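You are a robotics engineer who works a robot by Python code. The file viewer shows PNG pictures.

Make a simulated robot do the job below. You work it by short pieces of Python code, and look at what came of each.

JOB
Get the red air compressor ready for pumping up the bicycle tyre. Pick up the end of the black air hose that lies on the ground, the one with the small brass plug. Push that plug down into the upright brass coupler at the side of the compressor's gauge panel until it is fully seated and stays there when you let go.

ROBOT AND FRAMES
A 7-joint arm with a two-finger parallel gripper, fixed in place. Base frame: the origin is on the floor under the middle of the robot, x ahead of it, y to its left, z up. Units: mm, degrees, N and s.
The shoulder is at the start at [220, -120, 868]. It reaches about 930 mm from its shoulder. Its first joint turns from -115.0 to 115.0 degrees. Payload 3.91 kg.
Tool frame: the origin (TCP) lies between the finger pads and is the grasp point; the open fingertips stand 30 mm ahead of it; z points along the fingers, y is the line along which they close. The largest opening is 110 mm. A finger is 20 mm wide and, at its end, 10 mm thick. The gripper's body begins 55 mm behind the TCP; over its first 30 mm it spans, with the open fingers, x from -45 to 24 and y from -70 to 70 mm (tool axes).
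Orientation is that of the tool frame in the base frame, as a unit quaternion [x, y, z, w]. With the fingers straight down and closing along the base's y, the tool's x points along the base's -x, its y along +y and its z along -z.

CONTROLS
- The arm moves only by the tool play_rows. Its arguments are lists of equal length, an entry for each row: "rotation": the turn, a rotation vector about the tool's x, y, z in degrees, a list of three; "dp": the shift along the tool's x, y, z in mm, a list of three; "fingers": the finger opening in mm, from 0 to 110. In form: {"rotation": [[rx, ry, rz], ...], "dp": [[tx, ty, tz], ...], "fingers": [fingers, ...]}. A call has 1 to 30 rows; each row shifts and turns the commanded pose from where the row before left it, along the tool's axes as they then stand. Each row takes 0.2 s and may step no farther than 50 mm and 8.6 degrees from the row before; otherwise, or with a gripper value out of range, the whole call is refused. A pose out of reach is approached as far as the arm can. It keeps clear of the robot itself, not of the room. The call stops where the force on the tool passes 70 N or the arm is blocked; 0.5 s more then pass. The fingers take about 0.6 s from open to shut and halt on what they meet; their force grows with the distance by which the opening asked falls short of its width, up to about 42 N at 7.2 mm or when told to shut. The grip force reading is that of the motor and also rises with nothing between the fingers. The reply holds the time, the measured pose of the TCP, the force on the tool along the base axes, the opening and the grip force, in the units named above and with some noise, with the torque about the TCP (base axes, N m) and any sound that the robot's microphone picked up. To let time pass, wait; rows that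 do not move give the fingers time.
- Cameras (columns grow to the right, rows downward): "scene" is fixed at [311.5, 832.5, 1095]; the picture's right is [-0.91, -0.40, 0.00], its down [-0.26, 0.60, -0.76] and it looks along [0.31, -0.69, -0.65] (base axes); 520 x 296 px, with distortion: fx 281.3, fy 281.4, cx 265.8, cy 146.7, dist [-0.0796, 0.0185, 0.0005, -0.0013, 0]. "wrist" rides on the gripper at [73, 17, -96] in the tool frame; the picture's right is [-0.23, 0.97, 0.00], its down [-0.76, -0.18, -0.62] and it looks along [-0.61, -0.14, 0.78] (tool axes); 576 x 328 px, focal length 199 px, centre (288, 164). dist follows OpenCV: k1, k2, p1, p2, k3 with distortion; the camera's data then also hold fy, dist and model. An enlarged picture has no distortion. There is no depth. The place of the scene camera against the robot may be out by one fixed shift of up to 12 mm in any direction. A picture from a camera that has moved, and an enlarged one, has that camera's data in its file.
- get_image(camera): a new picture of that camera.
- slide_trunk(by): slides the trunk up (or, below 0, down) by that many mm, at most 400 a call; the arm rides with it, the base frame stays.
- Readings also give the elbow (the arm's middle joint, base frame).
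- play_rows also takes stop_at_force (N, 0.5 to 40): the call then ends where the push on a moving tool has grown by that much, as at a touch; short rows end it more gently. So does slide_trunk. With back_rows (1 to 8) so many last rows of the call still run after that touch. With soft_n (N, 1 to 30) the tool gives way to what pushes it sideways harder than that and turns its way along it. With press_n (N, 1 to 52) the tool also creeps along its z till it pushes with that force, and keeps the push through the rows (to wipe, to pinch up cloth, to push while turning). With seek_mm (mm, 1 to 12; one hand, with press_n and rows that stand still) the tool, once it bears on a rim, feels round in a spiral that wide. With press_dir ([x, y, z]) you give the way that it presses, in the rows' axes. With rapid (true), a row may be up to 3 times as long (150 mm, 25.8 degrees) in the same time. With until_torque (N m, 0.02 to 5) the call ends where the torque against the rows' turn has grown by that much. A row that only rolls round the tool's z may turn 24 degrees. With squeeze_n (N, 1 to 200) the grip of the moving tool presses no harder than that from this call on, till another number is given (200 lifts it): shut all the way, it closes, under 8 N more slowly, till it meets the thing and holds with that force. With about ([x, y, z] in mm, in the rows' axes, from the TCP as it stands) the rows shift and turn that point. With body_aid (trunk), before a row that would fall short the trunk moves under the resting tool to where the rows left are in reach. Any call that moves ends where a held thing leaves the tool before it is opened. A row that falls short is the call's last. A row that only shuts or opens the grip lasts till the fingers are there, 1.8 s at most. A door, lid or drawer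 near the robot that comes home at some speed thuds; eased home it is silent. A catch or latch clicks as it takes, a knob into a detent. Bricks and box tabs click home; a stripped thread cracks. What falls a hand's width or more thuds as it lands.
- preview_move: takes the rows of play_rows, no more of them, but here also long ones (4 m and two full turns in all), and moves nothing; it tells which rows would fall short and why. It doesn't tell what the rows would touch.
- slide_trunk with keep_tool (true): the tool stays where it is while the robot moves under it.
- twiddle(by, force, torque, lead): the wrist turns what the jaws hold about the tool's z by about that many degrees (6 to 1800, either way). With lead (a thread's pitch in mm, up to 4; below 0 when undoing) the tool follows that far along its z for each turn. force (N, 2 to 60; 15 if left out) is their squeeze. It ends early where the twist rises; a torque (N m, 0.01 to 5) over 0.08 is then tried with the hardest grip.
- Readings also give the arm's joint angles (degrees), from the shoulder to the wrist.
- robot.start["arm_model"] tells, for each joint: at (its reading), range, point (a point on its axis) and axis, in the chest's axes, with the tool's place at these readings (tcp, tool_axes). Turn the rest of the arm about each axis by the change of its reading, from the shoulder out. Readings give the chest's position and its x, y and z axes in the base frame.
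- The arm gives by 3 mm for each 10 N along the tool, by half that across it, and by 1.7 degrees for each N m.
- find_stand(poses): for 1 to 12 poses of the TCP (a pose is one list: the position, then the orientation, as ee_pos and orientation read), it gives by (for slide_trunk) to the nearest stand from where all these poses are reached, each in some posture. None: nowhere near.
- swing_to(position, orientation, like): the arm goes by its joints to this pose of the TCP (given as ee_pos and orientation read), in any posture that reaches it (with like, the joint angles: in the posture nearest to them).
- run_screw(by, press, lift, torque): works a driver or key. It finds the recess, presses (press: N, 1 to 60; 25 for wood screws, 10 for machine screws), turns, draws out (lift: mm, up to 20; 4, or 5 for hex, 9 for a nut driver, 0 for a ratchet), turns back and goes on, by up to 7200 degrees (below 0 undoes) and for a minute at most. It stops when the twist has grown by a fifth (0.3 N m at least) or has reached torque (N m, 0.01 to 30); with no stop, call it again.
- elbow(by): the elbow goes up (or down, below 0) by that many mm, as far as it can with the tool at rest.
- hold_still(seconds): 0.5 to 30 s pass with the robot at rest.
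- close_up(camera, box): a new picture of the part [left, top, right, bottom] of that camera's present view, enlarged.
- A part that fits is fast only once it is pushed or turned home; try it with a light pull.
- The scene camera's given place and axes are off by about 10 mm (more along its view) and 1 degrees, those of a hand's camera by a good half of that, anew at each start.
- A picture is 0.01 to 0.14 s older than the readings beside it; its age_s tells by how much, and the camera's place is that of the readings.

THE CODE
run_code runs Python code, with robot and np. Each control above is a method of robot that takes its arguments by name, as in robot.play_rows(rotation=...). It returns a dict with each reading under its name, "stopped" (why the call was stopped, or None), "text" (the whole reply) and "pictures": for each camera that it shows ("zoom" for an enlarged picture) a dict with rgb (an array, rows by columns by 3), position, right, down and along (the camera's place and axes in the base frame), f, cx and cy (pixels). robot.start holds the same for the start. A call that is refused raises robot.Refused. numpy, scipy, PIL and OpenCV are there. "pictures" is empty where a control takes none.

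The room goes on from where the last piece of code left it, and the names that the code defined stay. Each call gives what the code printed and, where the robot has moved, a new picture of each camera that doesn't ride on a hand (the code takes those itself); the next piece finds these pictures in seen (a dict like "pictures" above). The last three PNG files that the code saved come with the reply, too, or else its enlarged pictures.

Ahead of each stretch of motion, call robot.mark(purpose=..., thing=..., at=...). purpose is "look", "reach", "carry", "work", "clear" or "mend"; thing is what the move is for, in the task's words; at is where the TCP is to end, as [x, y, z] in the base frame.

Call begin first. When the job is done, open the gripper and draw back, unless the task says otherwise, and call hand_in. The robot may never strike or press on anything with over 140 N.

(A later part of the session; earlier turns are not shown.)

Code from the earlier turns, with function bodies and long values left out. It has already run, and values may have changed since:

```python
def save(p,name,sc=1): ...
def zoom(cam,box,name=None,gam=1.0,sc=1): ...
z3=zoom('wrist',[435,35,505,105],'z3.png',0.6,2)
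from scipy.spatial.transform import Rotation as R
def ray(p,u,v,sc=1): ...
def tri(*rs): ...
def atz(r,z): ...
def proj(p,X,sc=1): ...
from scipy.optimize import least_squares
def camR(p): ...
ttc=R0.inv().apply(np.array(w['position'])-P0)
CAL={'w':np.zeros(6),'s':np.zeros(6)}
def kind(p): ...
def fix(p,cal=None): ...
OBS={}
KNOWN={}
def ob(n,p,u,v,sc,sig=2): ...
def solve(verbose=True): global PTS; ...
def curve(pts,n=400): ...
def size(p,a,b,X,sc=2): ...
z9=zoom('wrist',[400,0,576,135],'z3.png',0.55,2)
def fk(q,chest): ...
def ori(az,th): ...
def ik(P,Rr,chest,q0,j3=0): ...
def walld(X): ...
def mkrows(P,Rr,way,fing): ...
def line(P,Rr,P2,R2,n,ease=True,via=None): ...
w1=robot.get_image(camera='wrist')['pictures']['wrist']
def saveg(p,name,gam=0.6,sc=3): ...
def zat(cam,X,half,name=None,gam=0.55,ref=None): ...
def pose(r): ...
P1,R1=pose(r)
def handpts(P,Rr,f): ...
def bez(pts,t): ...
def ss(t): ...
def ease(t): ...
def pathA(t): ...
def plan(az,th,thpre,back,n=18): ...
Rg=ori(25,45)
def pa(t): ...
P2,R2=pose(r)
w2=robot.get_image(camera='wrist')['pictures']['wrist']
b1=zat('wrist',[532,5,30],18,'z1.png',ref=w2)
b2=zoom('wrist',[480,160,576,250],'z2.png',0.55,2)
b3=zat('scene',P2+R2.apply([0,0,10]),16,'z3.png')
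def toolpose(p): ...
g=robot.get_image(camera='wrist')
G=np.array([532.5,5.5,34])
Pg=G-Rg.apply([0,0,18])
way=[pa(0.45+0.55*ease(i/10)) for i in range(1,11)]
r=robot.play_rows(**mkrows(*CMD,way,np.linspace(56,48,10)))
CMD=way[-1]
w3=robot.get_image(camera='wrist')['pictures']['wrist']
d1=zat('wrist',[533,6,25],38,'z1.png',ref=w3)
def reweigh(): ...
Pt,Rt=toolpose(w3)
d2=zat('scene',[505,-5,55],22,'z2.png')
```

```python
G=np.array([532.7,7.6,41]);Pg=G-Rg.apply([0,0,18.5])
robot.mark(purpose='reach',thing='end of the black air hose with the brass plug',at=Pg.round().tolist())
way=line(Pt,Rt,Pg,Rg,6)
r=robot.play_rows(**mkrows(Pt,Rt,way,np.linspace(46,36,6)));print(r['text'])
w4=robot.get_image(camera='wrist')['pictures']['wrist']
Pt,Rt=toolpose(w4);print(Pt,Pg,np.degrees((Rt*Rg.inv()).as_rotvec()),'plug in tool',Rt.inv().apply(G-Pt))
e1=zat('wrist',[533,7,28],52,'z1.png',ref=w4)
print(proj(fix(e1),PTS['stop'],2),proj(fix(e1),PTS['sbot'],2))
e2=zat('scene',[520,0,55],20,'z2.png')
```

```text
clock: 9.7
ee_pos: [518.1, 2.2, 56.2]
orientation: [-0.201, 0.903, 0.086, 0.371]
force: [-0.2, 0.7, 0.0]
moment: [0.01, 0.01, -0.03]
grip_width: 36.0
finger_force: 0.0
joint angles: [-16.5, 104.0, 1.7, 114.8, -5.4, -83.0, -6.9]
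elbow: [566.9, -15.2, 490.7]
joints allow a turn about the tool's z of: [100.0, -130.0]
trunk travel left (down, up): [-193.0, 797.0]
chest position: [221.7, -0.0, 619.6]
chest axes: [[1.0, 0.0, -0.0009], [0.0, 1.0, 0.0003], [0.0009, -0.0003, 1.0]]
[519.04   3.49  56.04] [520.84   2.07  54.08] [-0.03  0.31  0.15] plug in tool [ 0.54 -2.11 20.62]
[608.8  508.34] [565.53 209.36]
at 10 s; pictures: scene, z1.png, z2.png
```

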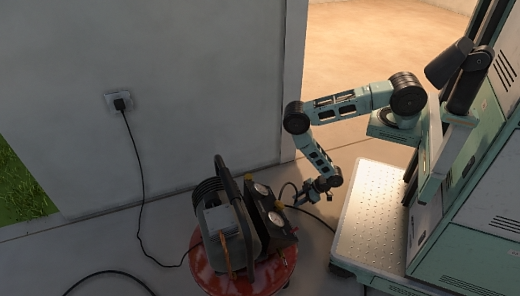

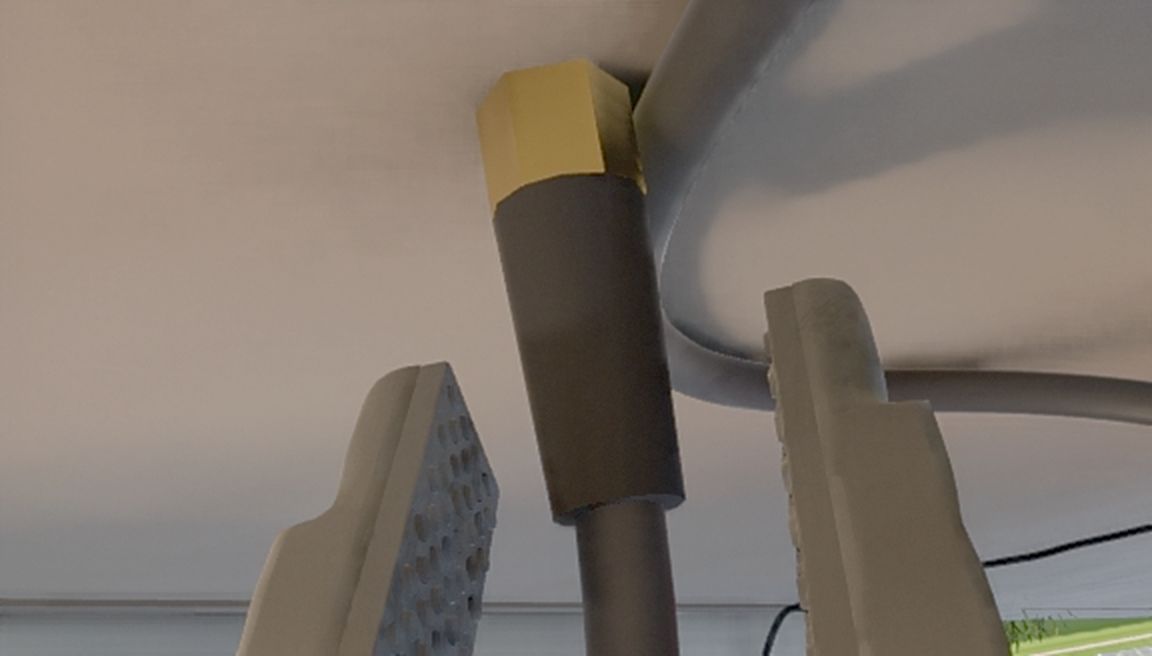

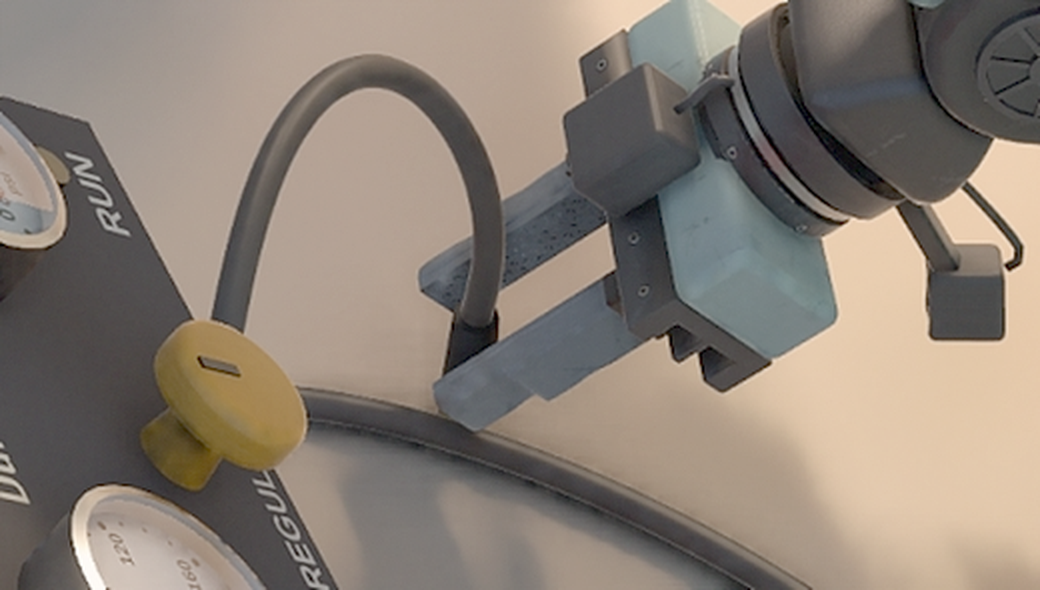

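```python
r=robot.play_rows(rotation=[[0,0,0]]*4,dp=[[0.5,-1.3,2.8],[0,0,0],[0,0,0],[0,0,0]],fingers=[30,22,0,0]);print(r['text'])
w5=robot.get_image(camera='wrist')['pictures']['wrist']
Pt,Rt=toolpose(w5);print(Pt,np.degrees((Rt*Rg.inv()).as_rotvec()),'plug in tool',Rt.inv().apply(G-Pt))
BOX=[232,65,336,169]
f1=zoom('wrist',BOX,'z1.png',0.55,2)
print(proj(fix(f1),PTS['stop'],2),proj(fix(f1),PTS['sbot'],2))
f2=zat('scene',[520,0,55],20,'z2.png')
```

```text
clock: 11.0
ee_pos: [520.9, 2.3, 54.1]
orientation: [-0.201, 0.901, 0.086, 0.375]
force: [-0.1, 0.5, 3.8]
mean force: [-0.12, -0.33, 2.15]
moment: [-0.02, -0.02, -0.01]
grip_width: 14.7
finger_force: 41.7
joint angles: [-16.3, 104.4, 1.5, 114.1, -5.7, -83.2, -6.7]
elbow: [562.7, -18.7, 489.1]
joints allow a turn about the tool's z of: [100.0, -120.0]
trunk travel left (down, up): [-193.0, 797.0]
chest position: [221.6, -0.0, 619.7]
chest axes: [[1.0, 0.0, -0.0009], [0.0, 1.0, 0.0003], [0.0009, -0.0003, 1.0]]
[520.56   2.12  52.91] [ 0.25 -0.09  0.12] plug in tool [-0.94 -0.23 17.84]
[564.89 580.68] [519.48 277.03]
at 11 s; pictures: scene, z1.png, z2.png
```

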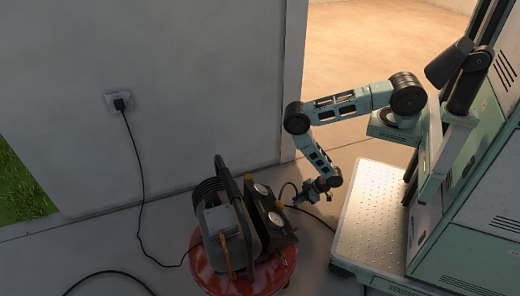

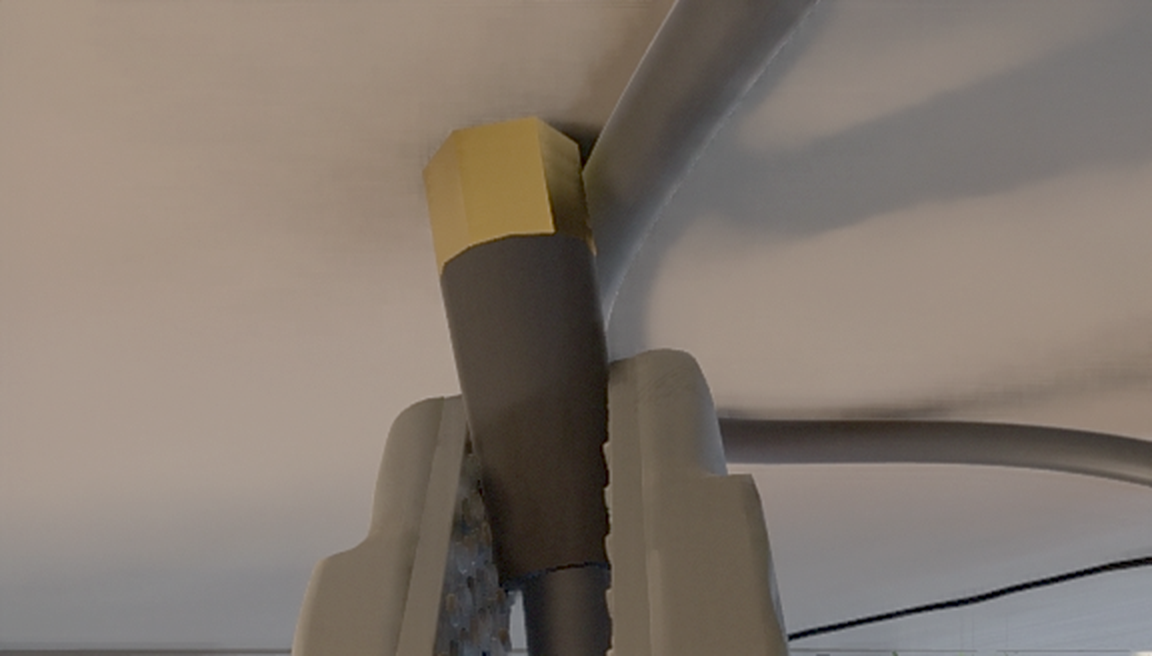

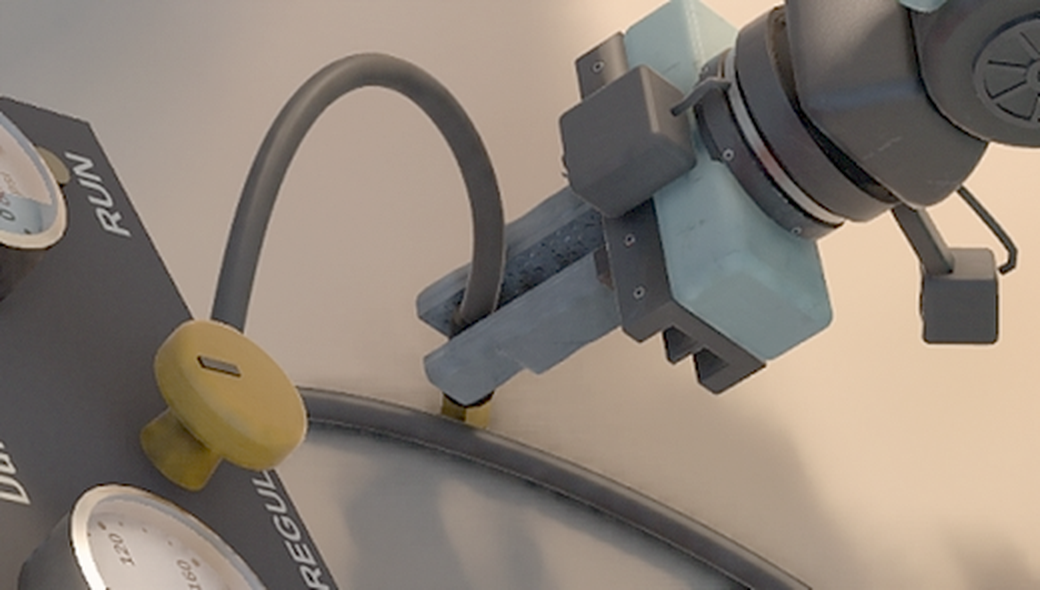

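```python
TIP=Rt.inv().apply(np.array([532.7,7.6,0])-Pt);print('tip in tool',TIP)
C=PTS['ctop'].copy()
def pb(t):
    Rr=ori(25+25*ss(t),45)
    return bez([[532.7,7.6,0],[535,10,170],[620,70,385],C+[0,0,30]],t)-Rr.apply(TIP),Rr
full=[pb(i/20) for i in range(1,21)]
pv=robot.preview_move(**mkrows(Pt,Rt,full,0))['text'];print(pv)
if 'every row' in pv:
    robot.mark(purpose='carry',thing='hose plug to the brass coupler',at=full[-1][0].round().tolist())
    way=[pb(0.5*ease(i/12)) for i in range(1,13)]
    r=robot.play_rows(**mkrows(Pt,Rt,way,0));print(r['text']);CMD=way[-1]
    w6=robot.get_image(camera='wrist')['pictures']['wrist'];saveg(w6,'w.png')
    Pt,Rt=toolpose(w6);print(Pt,CMD[0])
    g1=zoom('wrist',BOX,'z1.png',0.55,2)
    g2=zoom('scene',[220,120,360,240],'z2.png',0.6,2)
```

```text
tip in tool [28.15 -0.36 46.74]
every row is in reach
clock: 14.8
ee_pos: [573.9, 47.5, 306.9]
orientation: [-0.3, 0.875, 0.124, 0.36]
force: [-0.1, 0.2, -1.0]
moment: [-0.05, 0.03, 0.01]
grip_width: 14.7
finger_force: 42.1
joint angles: [-19.0, 59.4, -0.8, 143.4, -15.2, -66.9, -7.3]
elbow: [549.6, -8.5, 781.3]
joints allow a turn about the tool's z of: [240.0, -250.0]
trunk travel left (down, up): [-193.0, 797.0]
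chest position: [220.7, -0.0, 617.9]
chest axes: [[1.0, 0.0, -0.001], [0.0, 1.0, 0.0003], [0.001, -0.0003, 1.0]]
[573.33  48.43 306.42] [573.09  47.82 306.55]
at 15 s; pictures: scene, w.png, z1.png, z2.png
```

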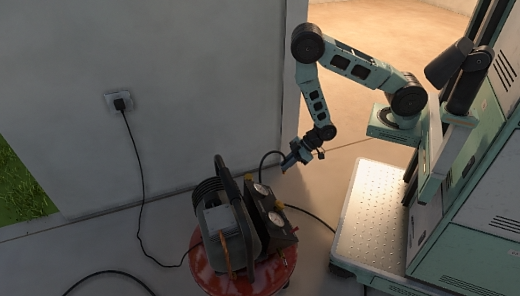

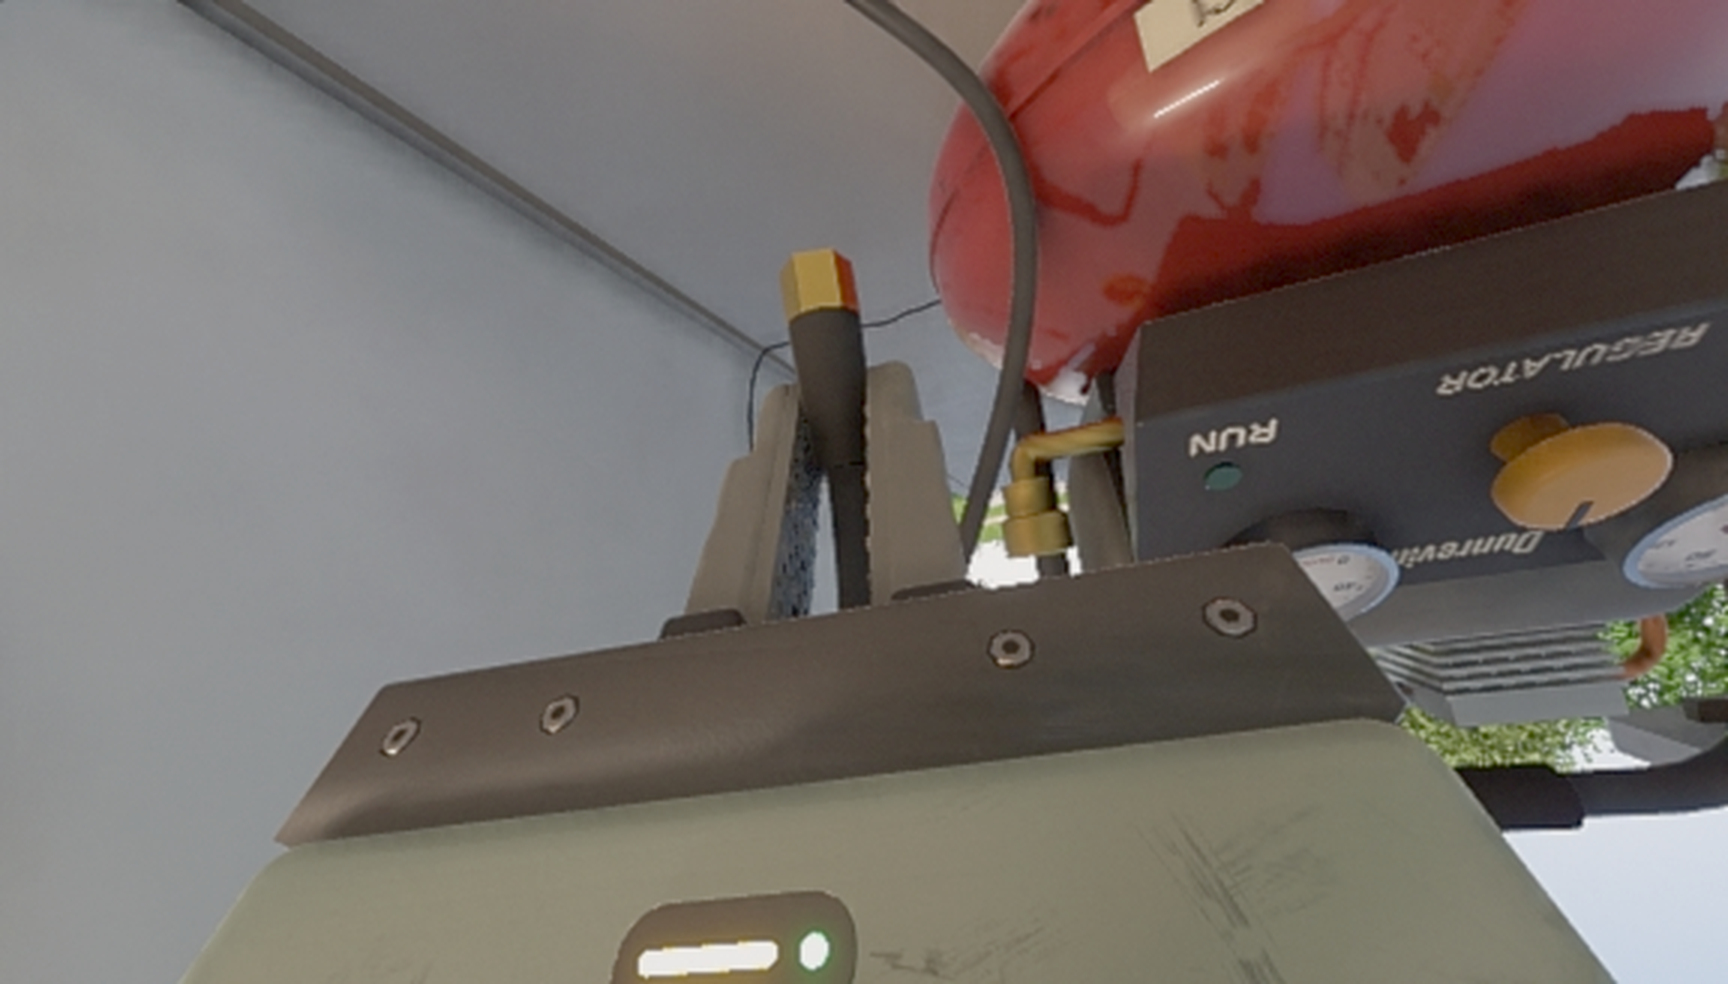

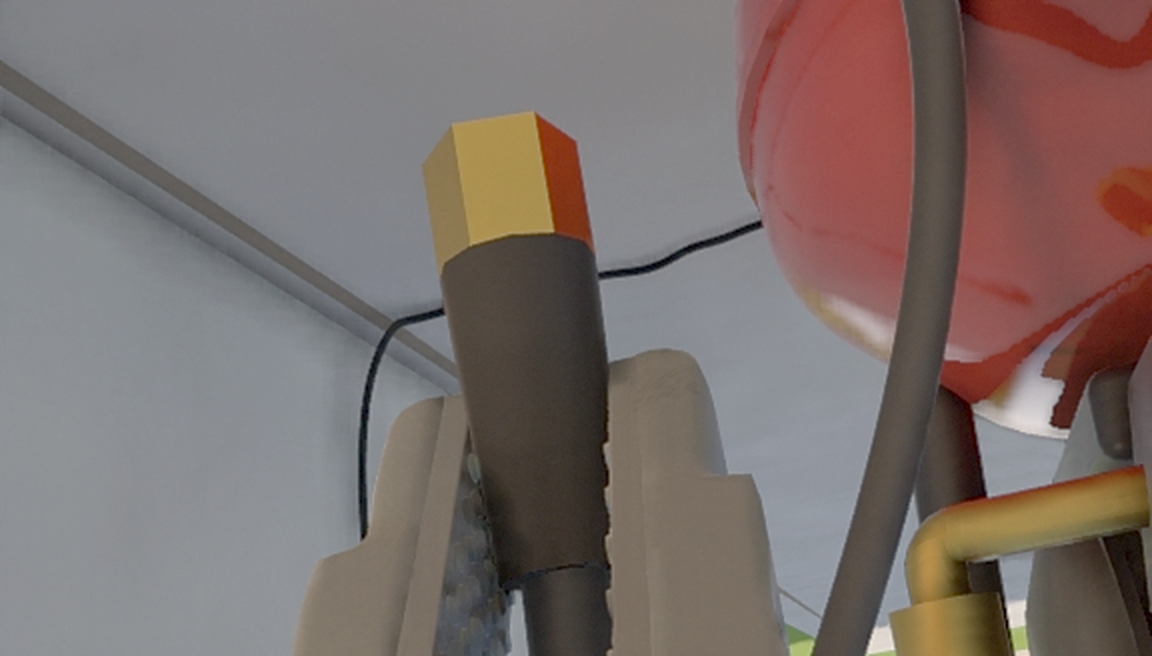

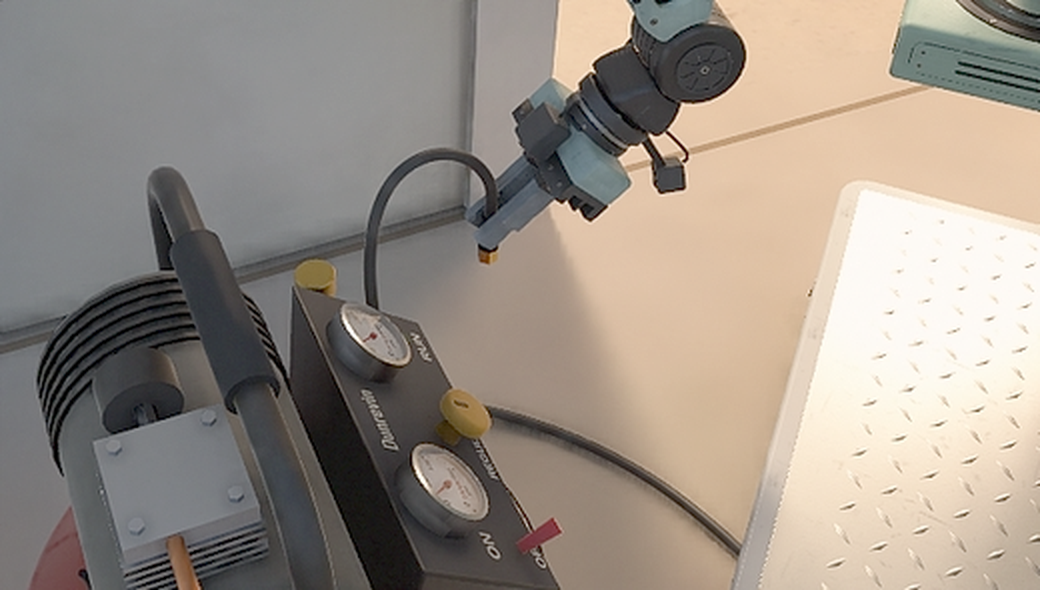

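```python
cw=curve([(855,0),(930,50),(990,115),(1020,190),(1024,280),(1012,380),(990,465),(968,545)])
W6=fix(w6);G2=fix(g2)
for a in [(373,300),(371,270),(372,240),(378,205)]:
    rs=[tri(ray(G2,*a,2),ray(W6,*b,3)) for b in cw];e=np.array([x[1][0] for x in rs]);i=e.argmin();print(a,rs[i][0],e[i])
print('handle foot',tri(ray(fix(b2),520,225,2),ray(fix(z3),545,455,2)))
print('handle top corner',tri(ray(G2,165,178,2),ray(fix(z9),960,570,2)))
g3=zat('wrist',C-[0,0,18],24,'z1.png',ref=w6);print(proj(fix(g3),C,2))
g4=zat('scene',Pt+Rt.apply(TIP),10,'z2.png');print(proj(fix(g4),Pt+Rt.apply(TIP),2),proj(fix(g1),Pt+Rt.apply(TIP),2))
```

```text
(373, 300) [642.32 159.59 280.17] 0.0852391738438828
(371, 270) [648.1  149.69 303.08] 0.01282488893565072
(372, 240) [651.41 138.99 324.23] 1.0958674283895808
(378, 205) [649.42 125.63 333.66] 14.300240557561844
handle foot (array([739.87, 275.69, 226.93]), [1.8287495389376367, 1.8287495389378112])
handle top corner (array([743.03, 262.18, 457.22]), [6.994058148861138, 6.994058148860909])
[616.82 502.37]
[539.01 324.3 ] [500.23 170.63]
at 15 s; pictures: z1.png, z2.png
```

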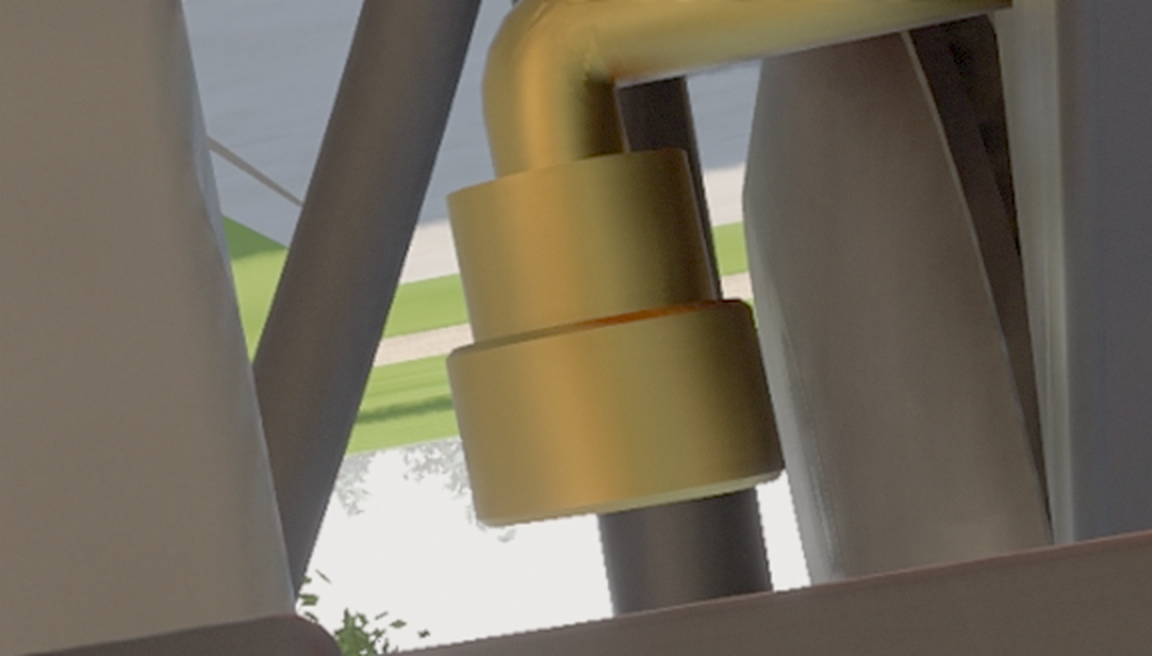

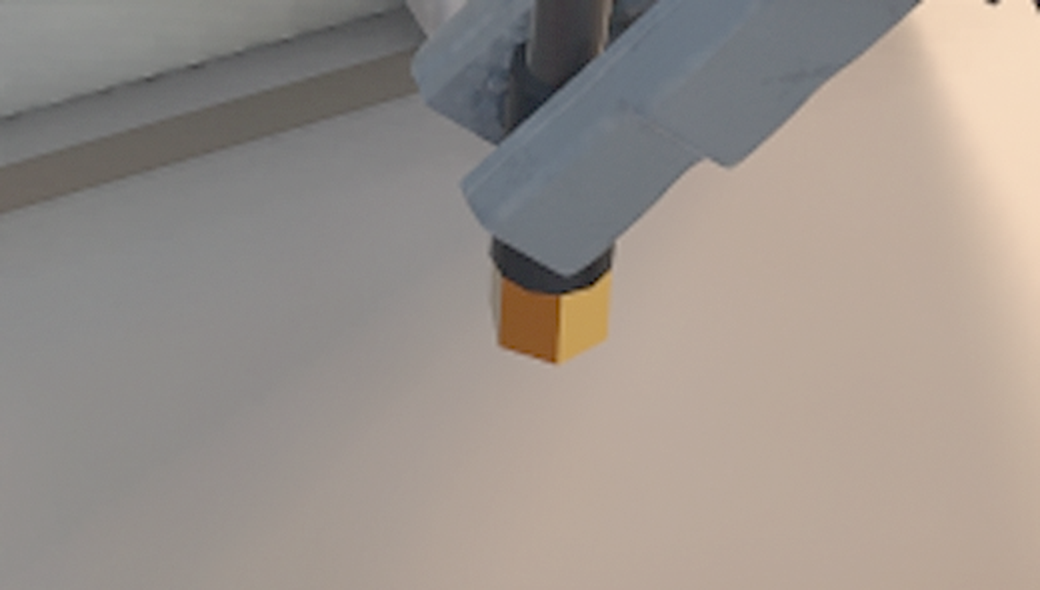

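```python
ob('ctop',g3,628,503,2,7)
solve(False);C=PTS['ctop'].copy();print(C,CAL)
Ri=ori(37.5,45);T0=CMD[0]+CMD[1].apply(TIP)
way=[(bez([T0,[645,75,345],[705,170,400],C+[0,0,18]],ease(i/13))-Ri.apply(TIP),Ri) for i in range(1,14)]
rows=mkrows(*CMD,way,0)
pv=robot.preview_move(**rows)['text'];print(pv)
if 'every row' in pv:
    robot.mark(purpose='carry',thing='hose plug to the brass coupler',at=way[-1][0].round().tolist())
    r=robot.play_rows(**rows);print(r['text']);CMD=way[-1]
    w7=robot.get_image(camera='wrist')['pictures']['wrist'];saveg(w7,'w.png')
    Pt,Rt=toolpose(w7);print(Pt,CMD[0],np.degrees((Rt*Ri.inv()).as_rotvec()))
    h1=zat('wrist',C+[0,0,10],48,'z1.png',ref=w7)
    h2=zat('scene',C+[0,0,15],10,'z2.png')
    for h in(h1,h2): print(proj(fix(h),C,2),proj(fix(h),Pt+Rt.apply(TIP),2))
```

```text
[671.59 197.24 333.85] {'w': array([ 5.11, -0.53, -5.14, -0.74,  0.07,  0.26]), 's': array([-2.15, -5.3 ,  5.64,  0.24, -0.31,  0.37])}
every row is in reach
clock: 17.8
ee_pos: [661.4, 190.9, 405.6]
orientation: [-0.3, 0.874, 0.125, 0.361]
force: [0.9, -1.1, -0.8]
moment: [-0.04, 0.03, -0.01]
grip_width: 14.7
finger_force: 42.1
joint angles: [-32.0, 42.6, 2.4, 125.3, -3.1, -32.7, -1.3]
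elbow: [461.5, 34.5, 872.6]
joints allow a turn about the tool's z of: [290.0, -290.0]
trunk travel left (down, up): [-193.0, 797.0]
chest position: [220.7, 0.1, 618.0]
chest axes: [[1.0, 0.0, -0.001], [0.0, 1.0, 0.0001], [0.001, -0.0001, 1.0]]
[660.79 190.62 405.09] [660.94 189.52 404.81] [-0.07  0.07  0.31]
[567.32 245.69] [604.02 403.93]
[535.76 390.16] [526.62 296.94]
at 18 s; pictures: scene, w.png, z1.png, z2.png
```

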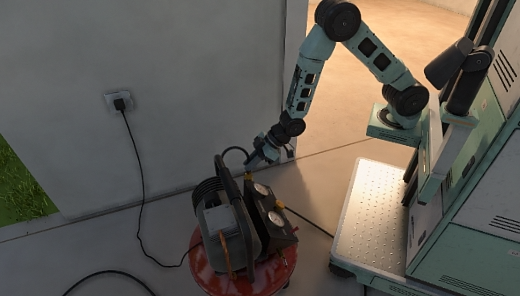

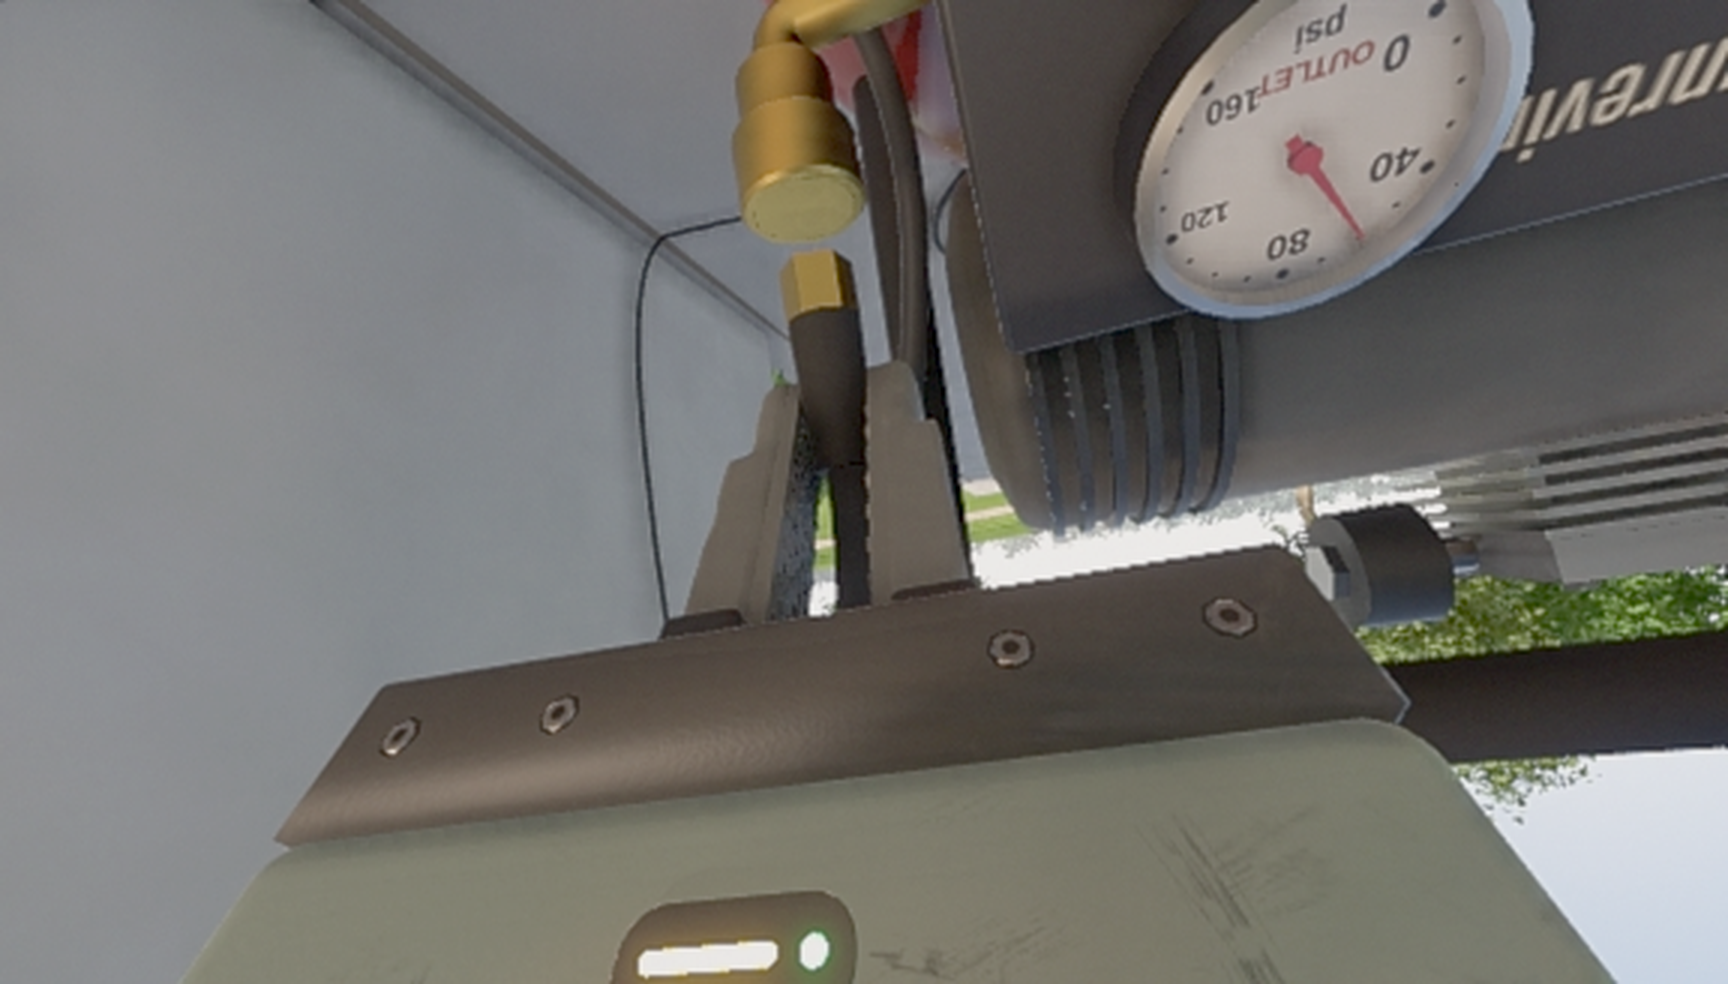

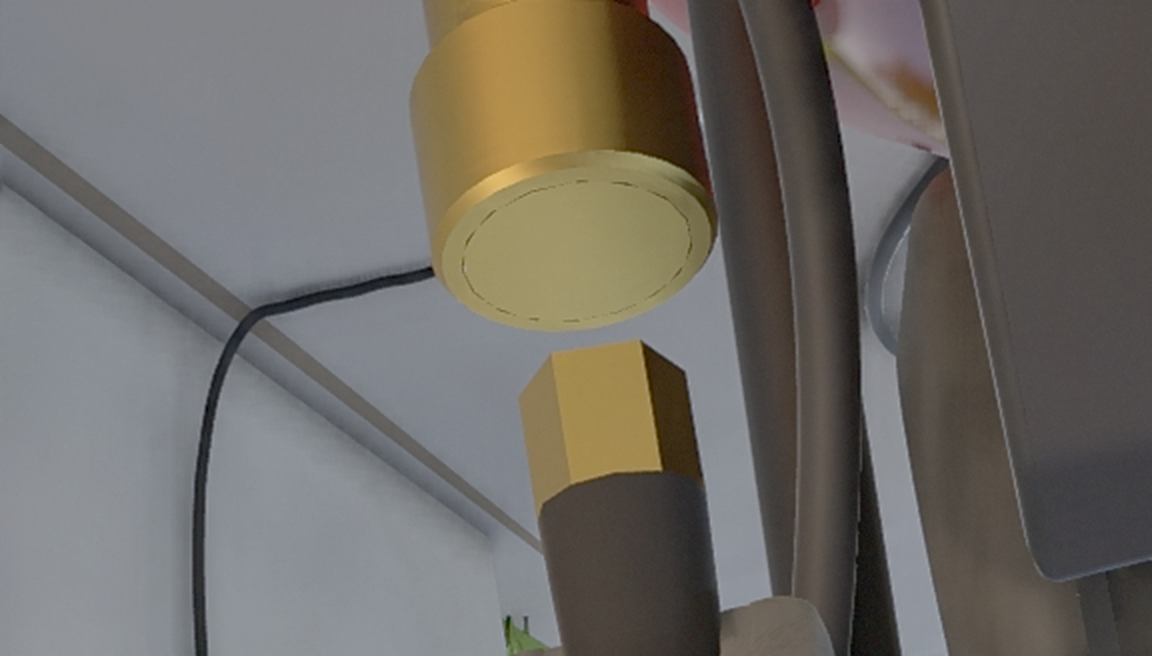

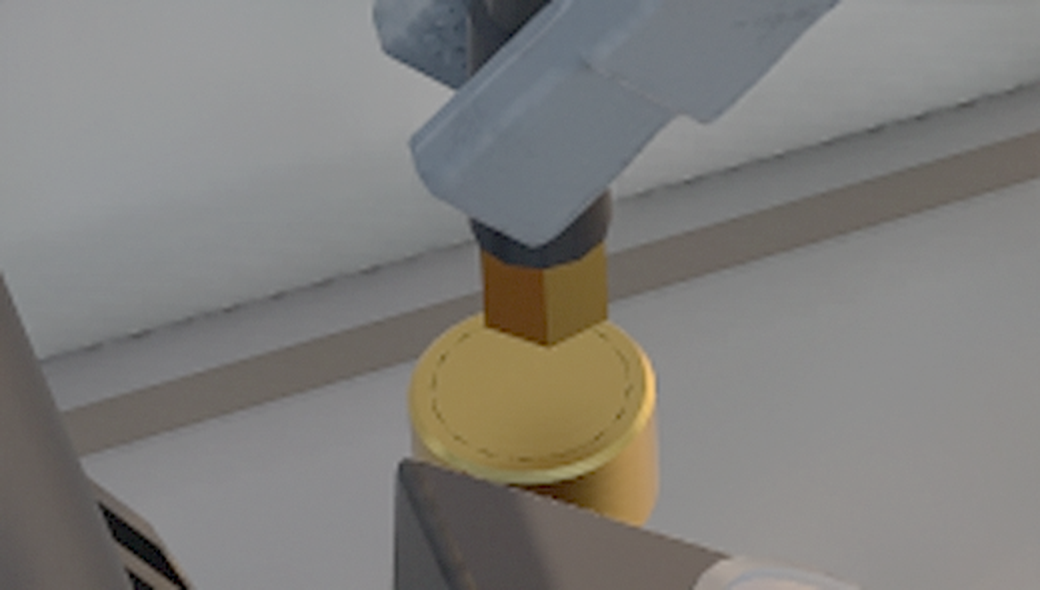

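```python
H1,H2=fix(h1),fix(h2)
ring1=[(462,262),(485,214),(540,187),(585,180),(630,186),(670,206),(692,240),(680,270),(650,297),(620,311),(570,320),(540,320),(505,311),(475,293)]
ring2=[(431,395),(440,363),(465,341),(600,342),(625,367),(632,397),(615,428),(583,450),(527,460),(485,455),(445,432)]
def fr(x): return [np.linalg.norm(atz(ray(H,*uv,2),x[2])-x[:3])-x[3] for H,L in((H1,ring1),(H2,ring2)) for uv in L]
so=least_squares(fr,np.r_[C,13]);print('ring',so.x,np.abs(so.fun).max());C2=so.x[:3]
hx=[(H1,0,0,(518,398)),(H1,1,0,(552,351)),(H1,2,0,(640,339)),(H1,3,0,(686,372)),(H1,0,1,(537,516)),(H1,1,1,(570,484)),(H1,2,1,(661,470)),(H1,3,1,(704,490)),
    (H2,4,0,(485,326)),(H2,3,0,(549,347)),(H2,2,0,(609,319)),(H2,4,1,(482,247)),(H2,3,1,(545,268)),(H2,2,1,(606,243))]
def hexpt(x,k,t):
    a=np.radians(x[3]-60*k);return x[:3]+R.from_rotvec(np.radians([x[6],x[7],0])).apply([x[4]*np.cos(a),x[4]*np.sin(a),t*x[5]])
def fh(x): return np.concatenate([proj(H,hexpt(x,k,t),2)-uv for H,k,t,uv in hx])
sh=least_squares(fh,np.r_[C+[0,0,18],300,9,14,0,0]);print('hex',sh.x,np.abs(sh.fun).max())
print('offset',C2-sh.x[:3],'tip model',Pt+Rt.apply(TIP))
# sleeve top against the tip, in the hand camera
Pk,Rk=toolpose(g1)
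for X in(sh.x[:3],sh.x[:3]+[0,0,48.5]): print(proj(fix(g1),Pk+Rk.apply(Rt.inv().apply(X-Pt)),2))
```

```text
ring [671.76 198.3  334.81  12.57] 0.5725190927248995
hex [669.   197.07 351.38 297.56   8.81  13.62   1.28  -0.36] 6.108691844188115
offset [  2.75   1.23 -16.58] tip model [671.34 198.34 352.12]
[498.13 153.86]
[567.77 569.28]
at 18 s; pictures: none, as the robot has not moved
```

```python
def shift(ds,f=0,**kw):
    return robot.play_rows(rotation=[[0,0,0]]*len(ds),dp=[Ri.inv().apply(d).tolist() for d in ds],fingers=list(f) if np.ndim(f) else [f]*len(ds),**kw)
TIP=Rt.inv().apply(sh.x[:3]-Pt)
robot.mark(purpose='carry',thing='hose plug to the brass coupler',at=(C2-Ri.apply(TIP)).round().tolist())
r=shift([[1.4,0.6,-4],[1.0,0.4,-5],[0.2,0.1,-3.5]]);print(r['text'])
w8=robot.get_image(camera='wrist')['pictures']['wrist']
Pt,Rt=toolpose(w8);print(Pt+Rt.apply(TIP)-C2)
i1=zat('wrist',C+[0,0,5],48,'z1.png',ref=w8)
i2=zat('scene',C+[0,0,15],10,'z2.png')
for h in(i1,i2): print(proj(fix(h),C2,2),proj(fix(h),Pt+Rt.apply(TIP),2))
```

```text
clock: 18.7
ee_pos: [663.4, 191.5, 391.9]
orientation: [-0.3, 0.874, 0.125, 0.361]
force: [-0.6, -0.8, 0.0]
moment: [-0.04, 0.04, -0.02]
grip_width: 14.7
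finger_force: 42.3
joint angles: [-32.1, 44.6, 2.4, 124.3, -3.1, -33.7, -1.5]
elbow: [468.0, 38.4, 861.9]
joints allow a turn about the tool's z of: [290.0, -290.0]
trunk travel left (down, up): [-193.0, 797.0]
chest position: [220.7, 0.1, 617.9]
chest axes: [[1.0, 0.0, -0.001], [0.0, 1.0, 0.0001], [0.001, -0.0001, 1.0]]
[0.15 1.17 4.49]
[584.57 295.78] [600.9 337.6]
[530.49 390.19] [523.62 371.76]
at 19 s; pictures: scene, z1.png, z2.png
```

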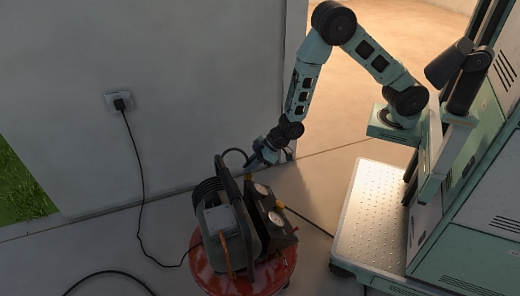

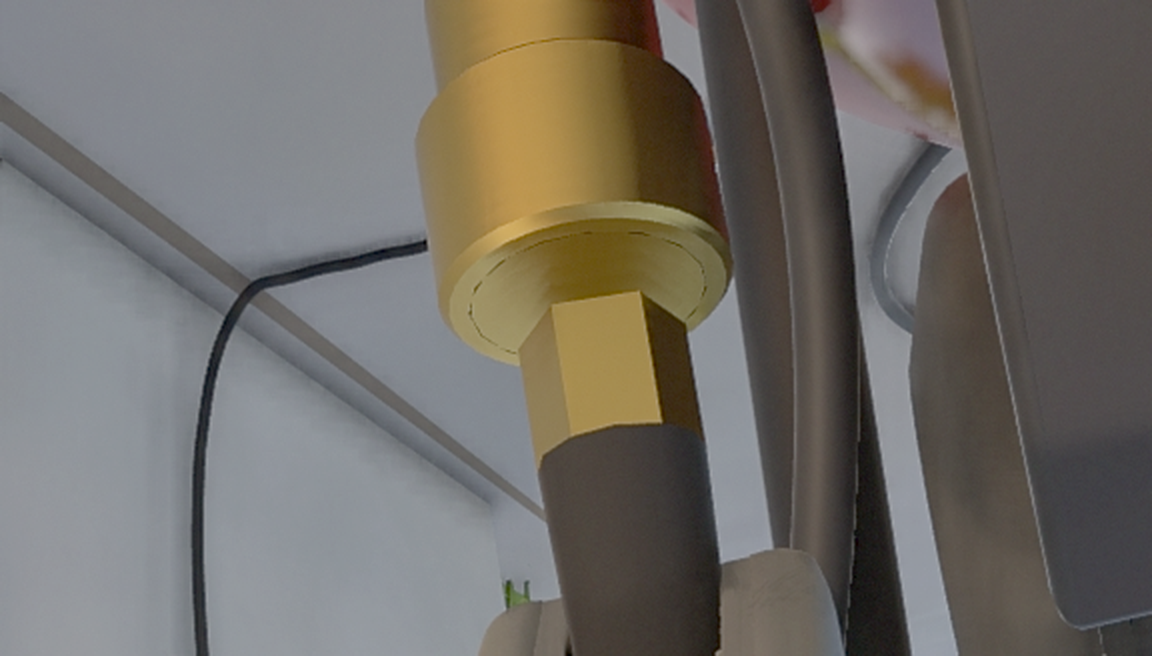

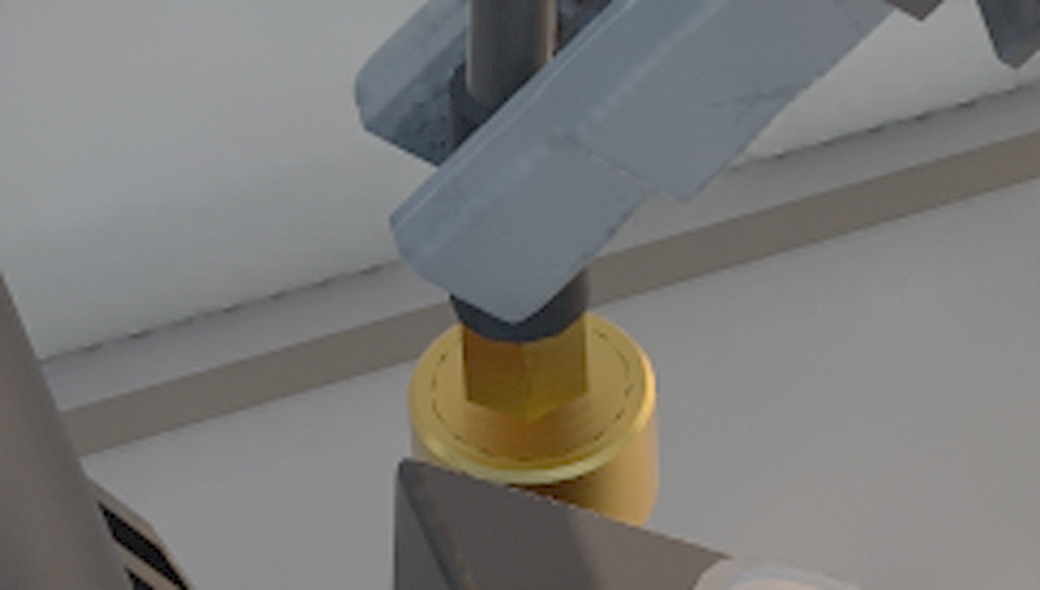

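```python
fw=np.array([np.cos(np.radians(37.5)),np.sin(np.radians(37.5)),0]);lf=np.array([-fw[1],fw[0],0]);up=np.array([0,0,1.])
Z0=r['ee_pos'][2]-4.0
robot.mark(purpose='work',thing='push the hose plug down into the brass coupler',at=[663,191,366])
r=shift([-0.3*fw-0.5*lf-2*up]+[-2*up]*13,stop_at_force=12);print(r['text']);print('depth',Z0-r['ee_pos'][2])
def look():
    global Pt,Rt
    a=zoom('wrist',BOX,'z1.png',0.55,2);b=zat('scene',C+[0,0,15],10,'z2.png')
    Pt,Rt=toolpose(a);print('tip-coupler',Pt+Rt.apply(TIP)-C2);return a,b
j1,j2=look()
```

```text
clock: 20.5
ee_pos: [664.0, 191.1, 389.7]
orientation: [-0.302, 0.873, 0.126, 0.362]
force: [-2.8, -1.4, 3.3]
moment: [0.04, -0.06, 0.1]
grip_width: 14.7
finger_force: 42.3
joint angles: [-31.9, 45.2, 2.5, 124.3, -3.5, -34.5, -1.6]
elbow: [473.9, 38.9, 860.3]
joints allow a turn about the tool's z of: [290.0, -290.0]
trunk travel left (down, up): [-194.0, 796.0]
chest position: [220.6, 0.1, 617.8]
chest axes: [[1.0, 0.0, -0.0008], [0.0, 1.0, 0.0001], [0.0008, -0.0001, 1.0]]
heard: snap
stopped in row 6: the force on the tool changed by as much as was asked; the commanded pose now lies on the row's line, as far along as the tool got
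depth -1.8000000000000114
tip-coupler [ 0.7  -0.93  0.75]
at 21 s; pictures: scene, z1.png, z2.png
```

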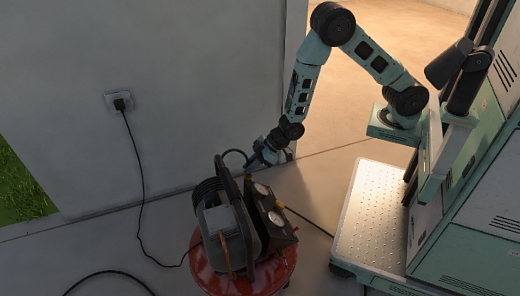

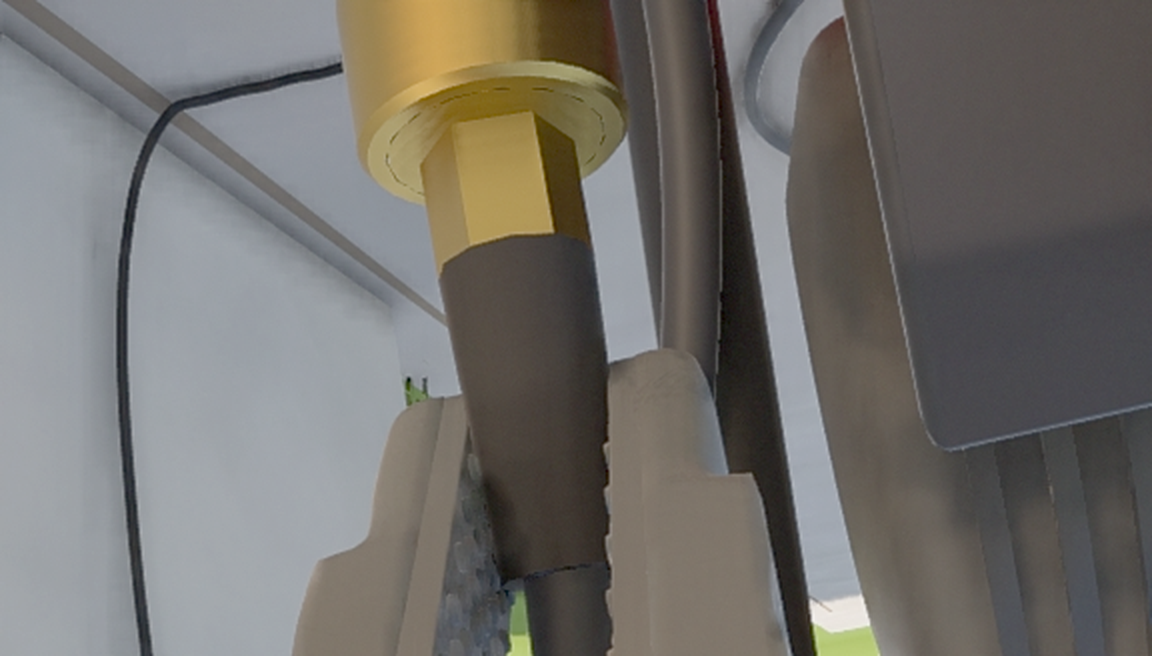

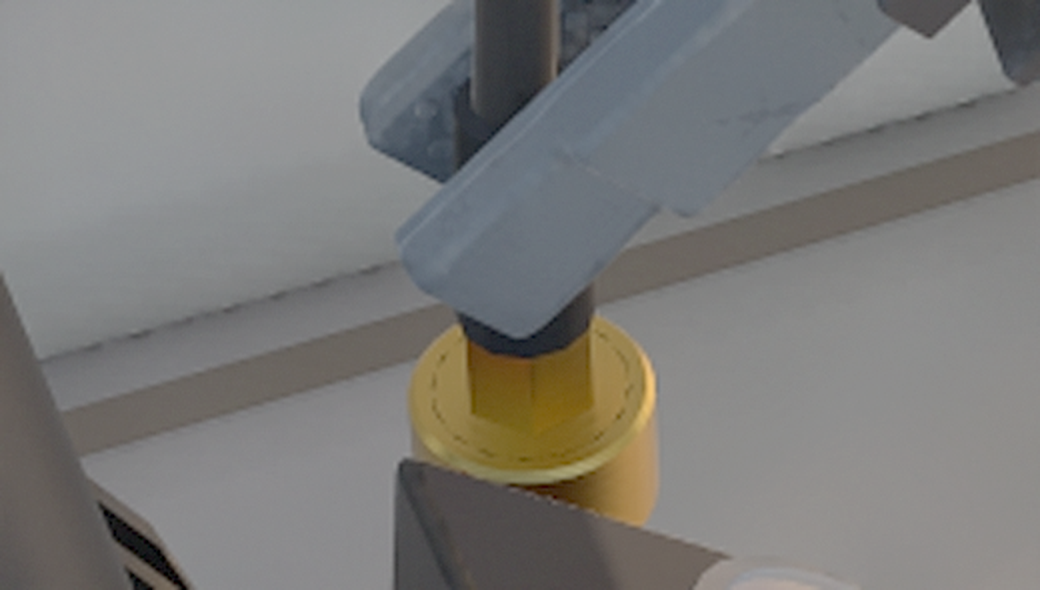

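```python
robot.mark(purpose='work',thing='press the hose plug home in the brass coupler',at=[664,191,388])
d=-up+0.12*fw;d/=np.linalg.norm(d)
r=shift([[0,0,0]]*5,press_n=35,press_dir=Ri.inv().apply(d).tolist());print(r['text'])
k1,k2=look()
```

```text
clock: 21.7
ee_pos: [664.7, 191.7, 387.5]
orientation: [-0.301, 0.87, 0.127, 0.369]
force: [-5.9, -4.6, 28.0]
mean force: [-6.33, -3.99, 21.86]
moment: [0.07, -0.09, 0.08]
grip_width: 14.8
finger_force: 41.9
joint angles: [-31.8, 46.1, 2.5, 124.2, -3.5, -36.0, -1.7]
elbow: [475.5, 42.9, 857.1]
joints allow a turn about the tool's z of: [290.0, -290.0]
trunk travel left (down, up): [-194.0, 796.0]
chest position: [219.8, -0.4, 618.2]
chest axes: [[1.0, 0.0, 0.0], [0.0, 1.0, 0.0004], [0.0, -0.0004, 1.0]]
tip-coupler [ 1.42  1.65 -1.95]
at 22 s; pictures: scene, z1.png, z2.png
```

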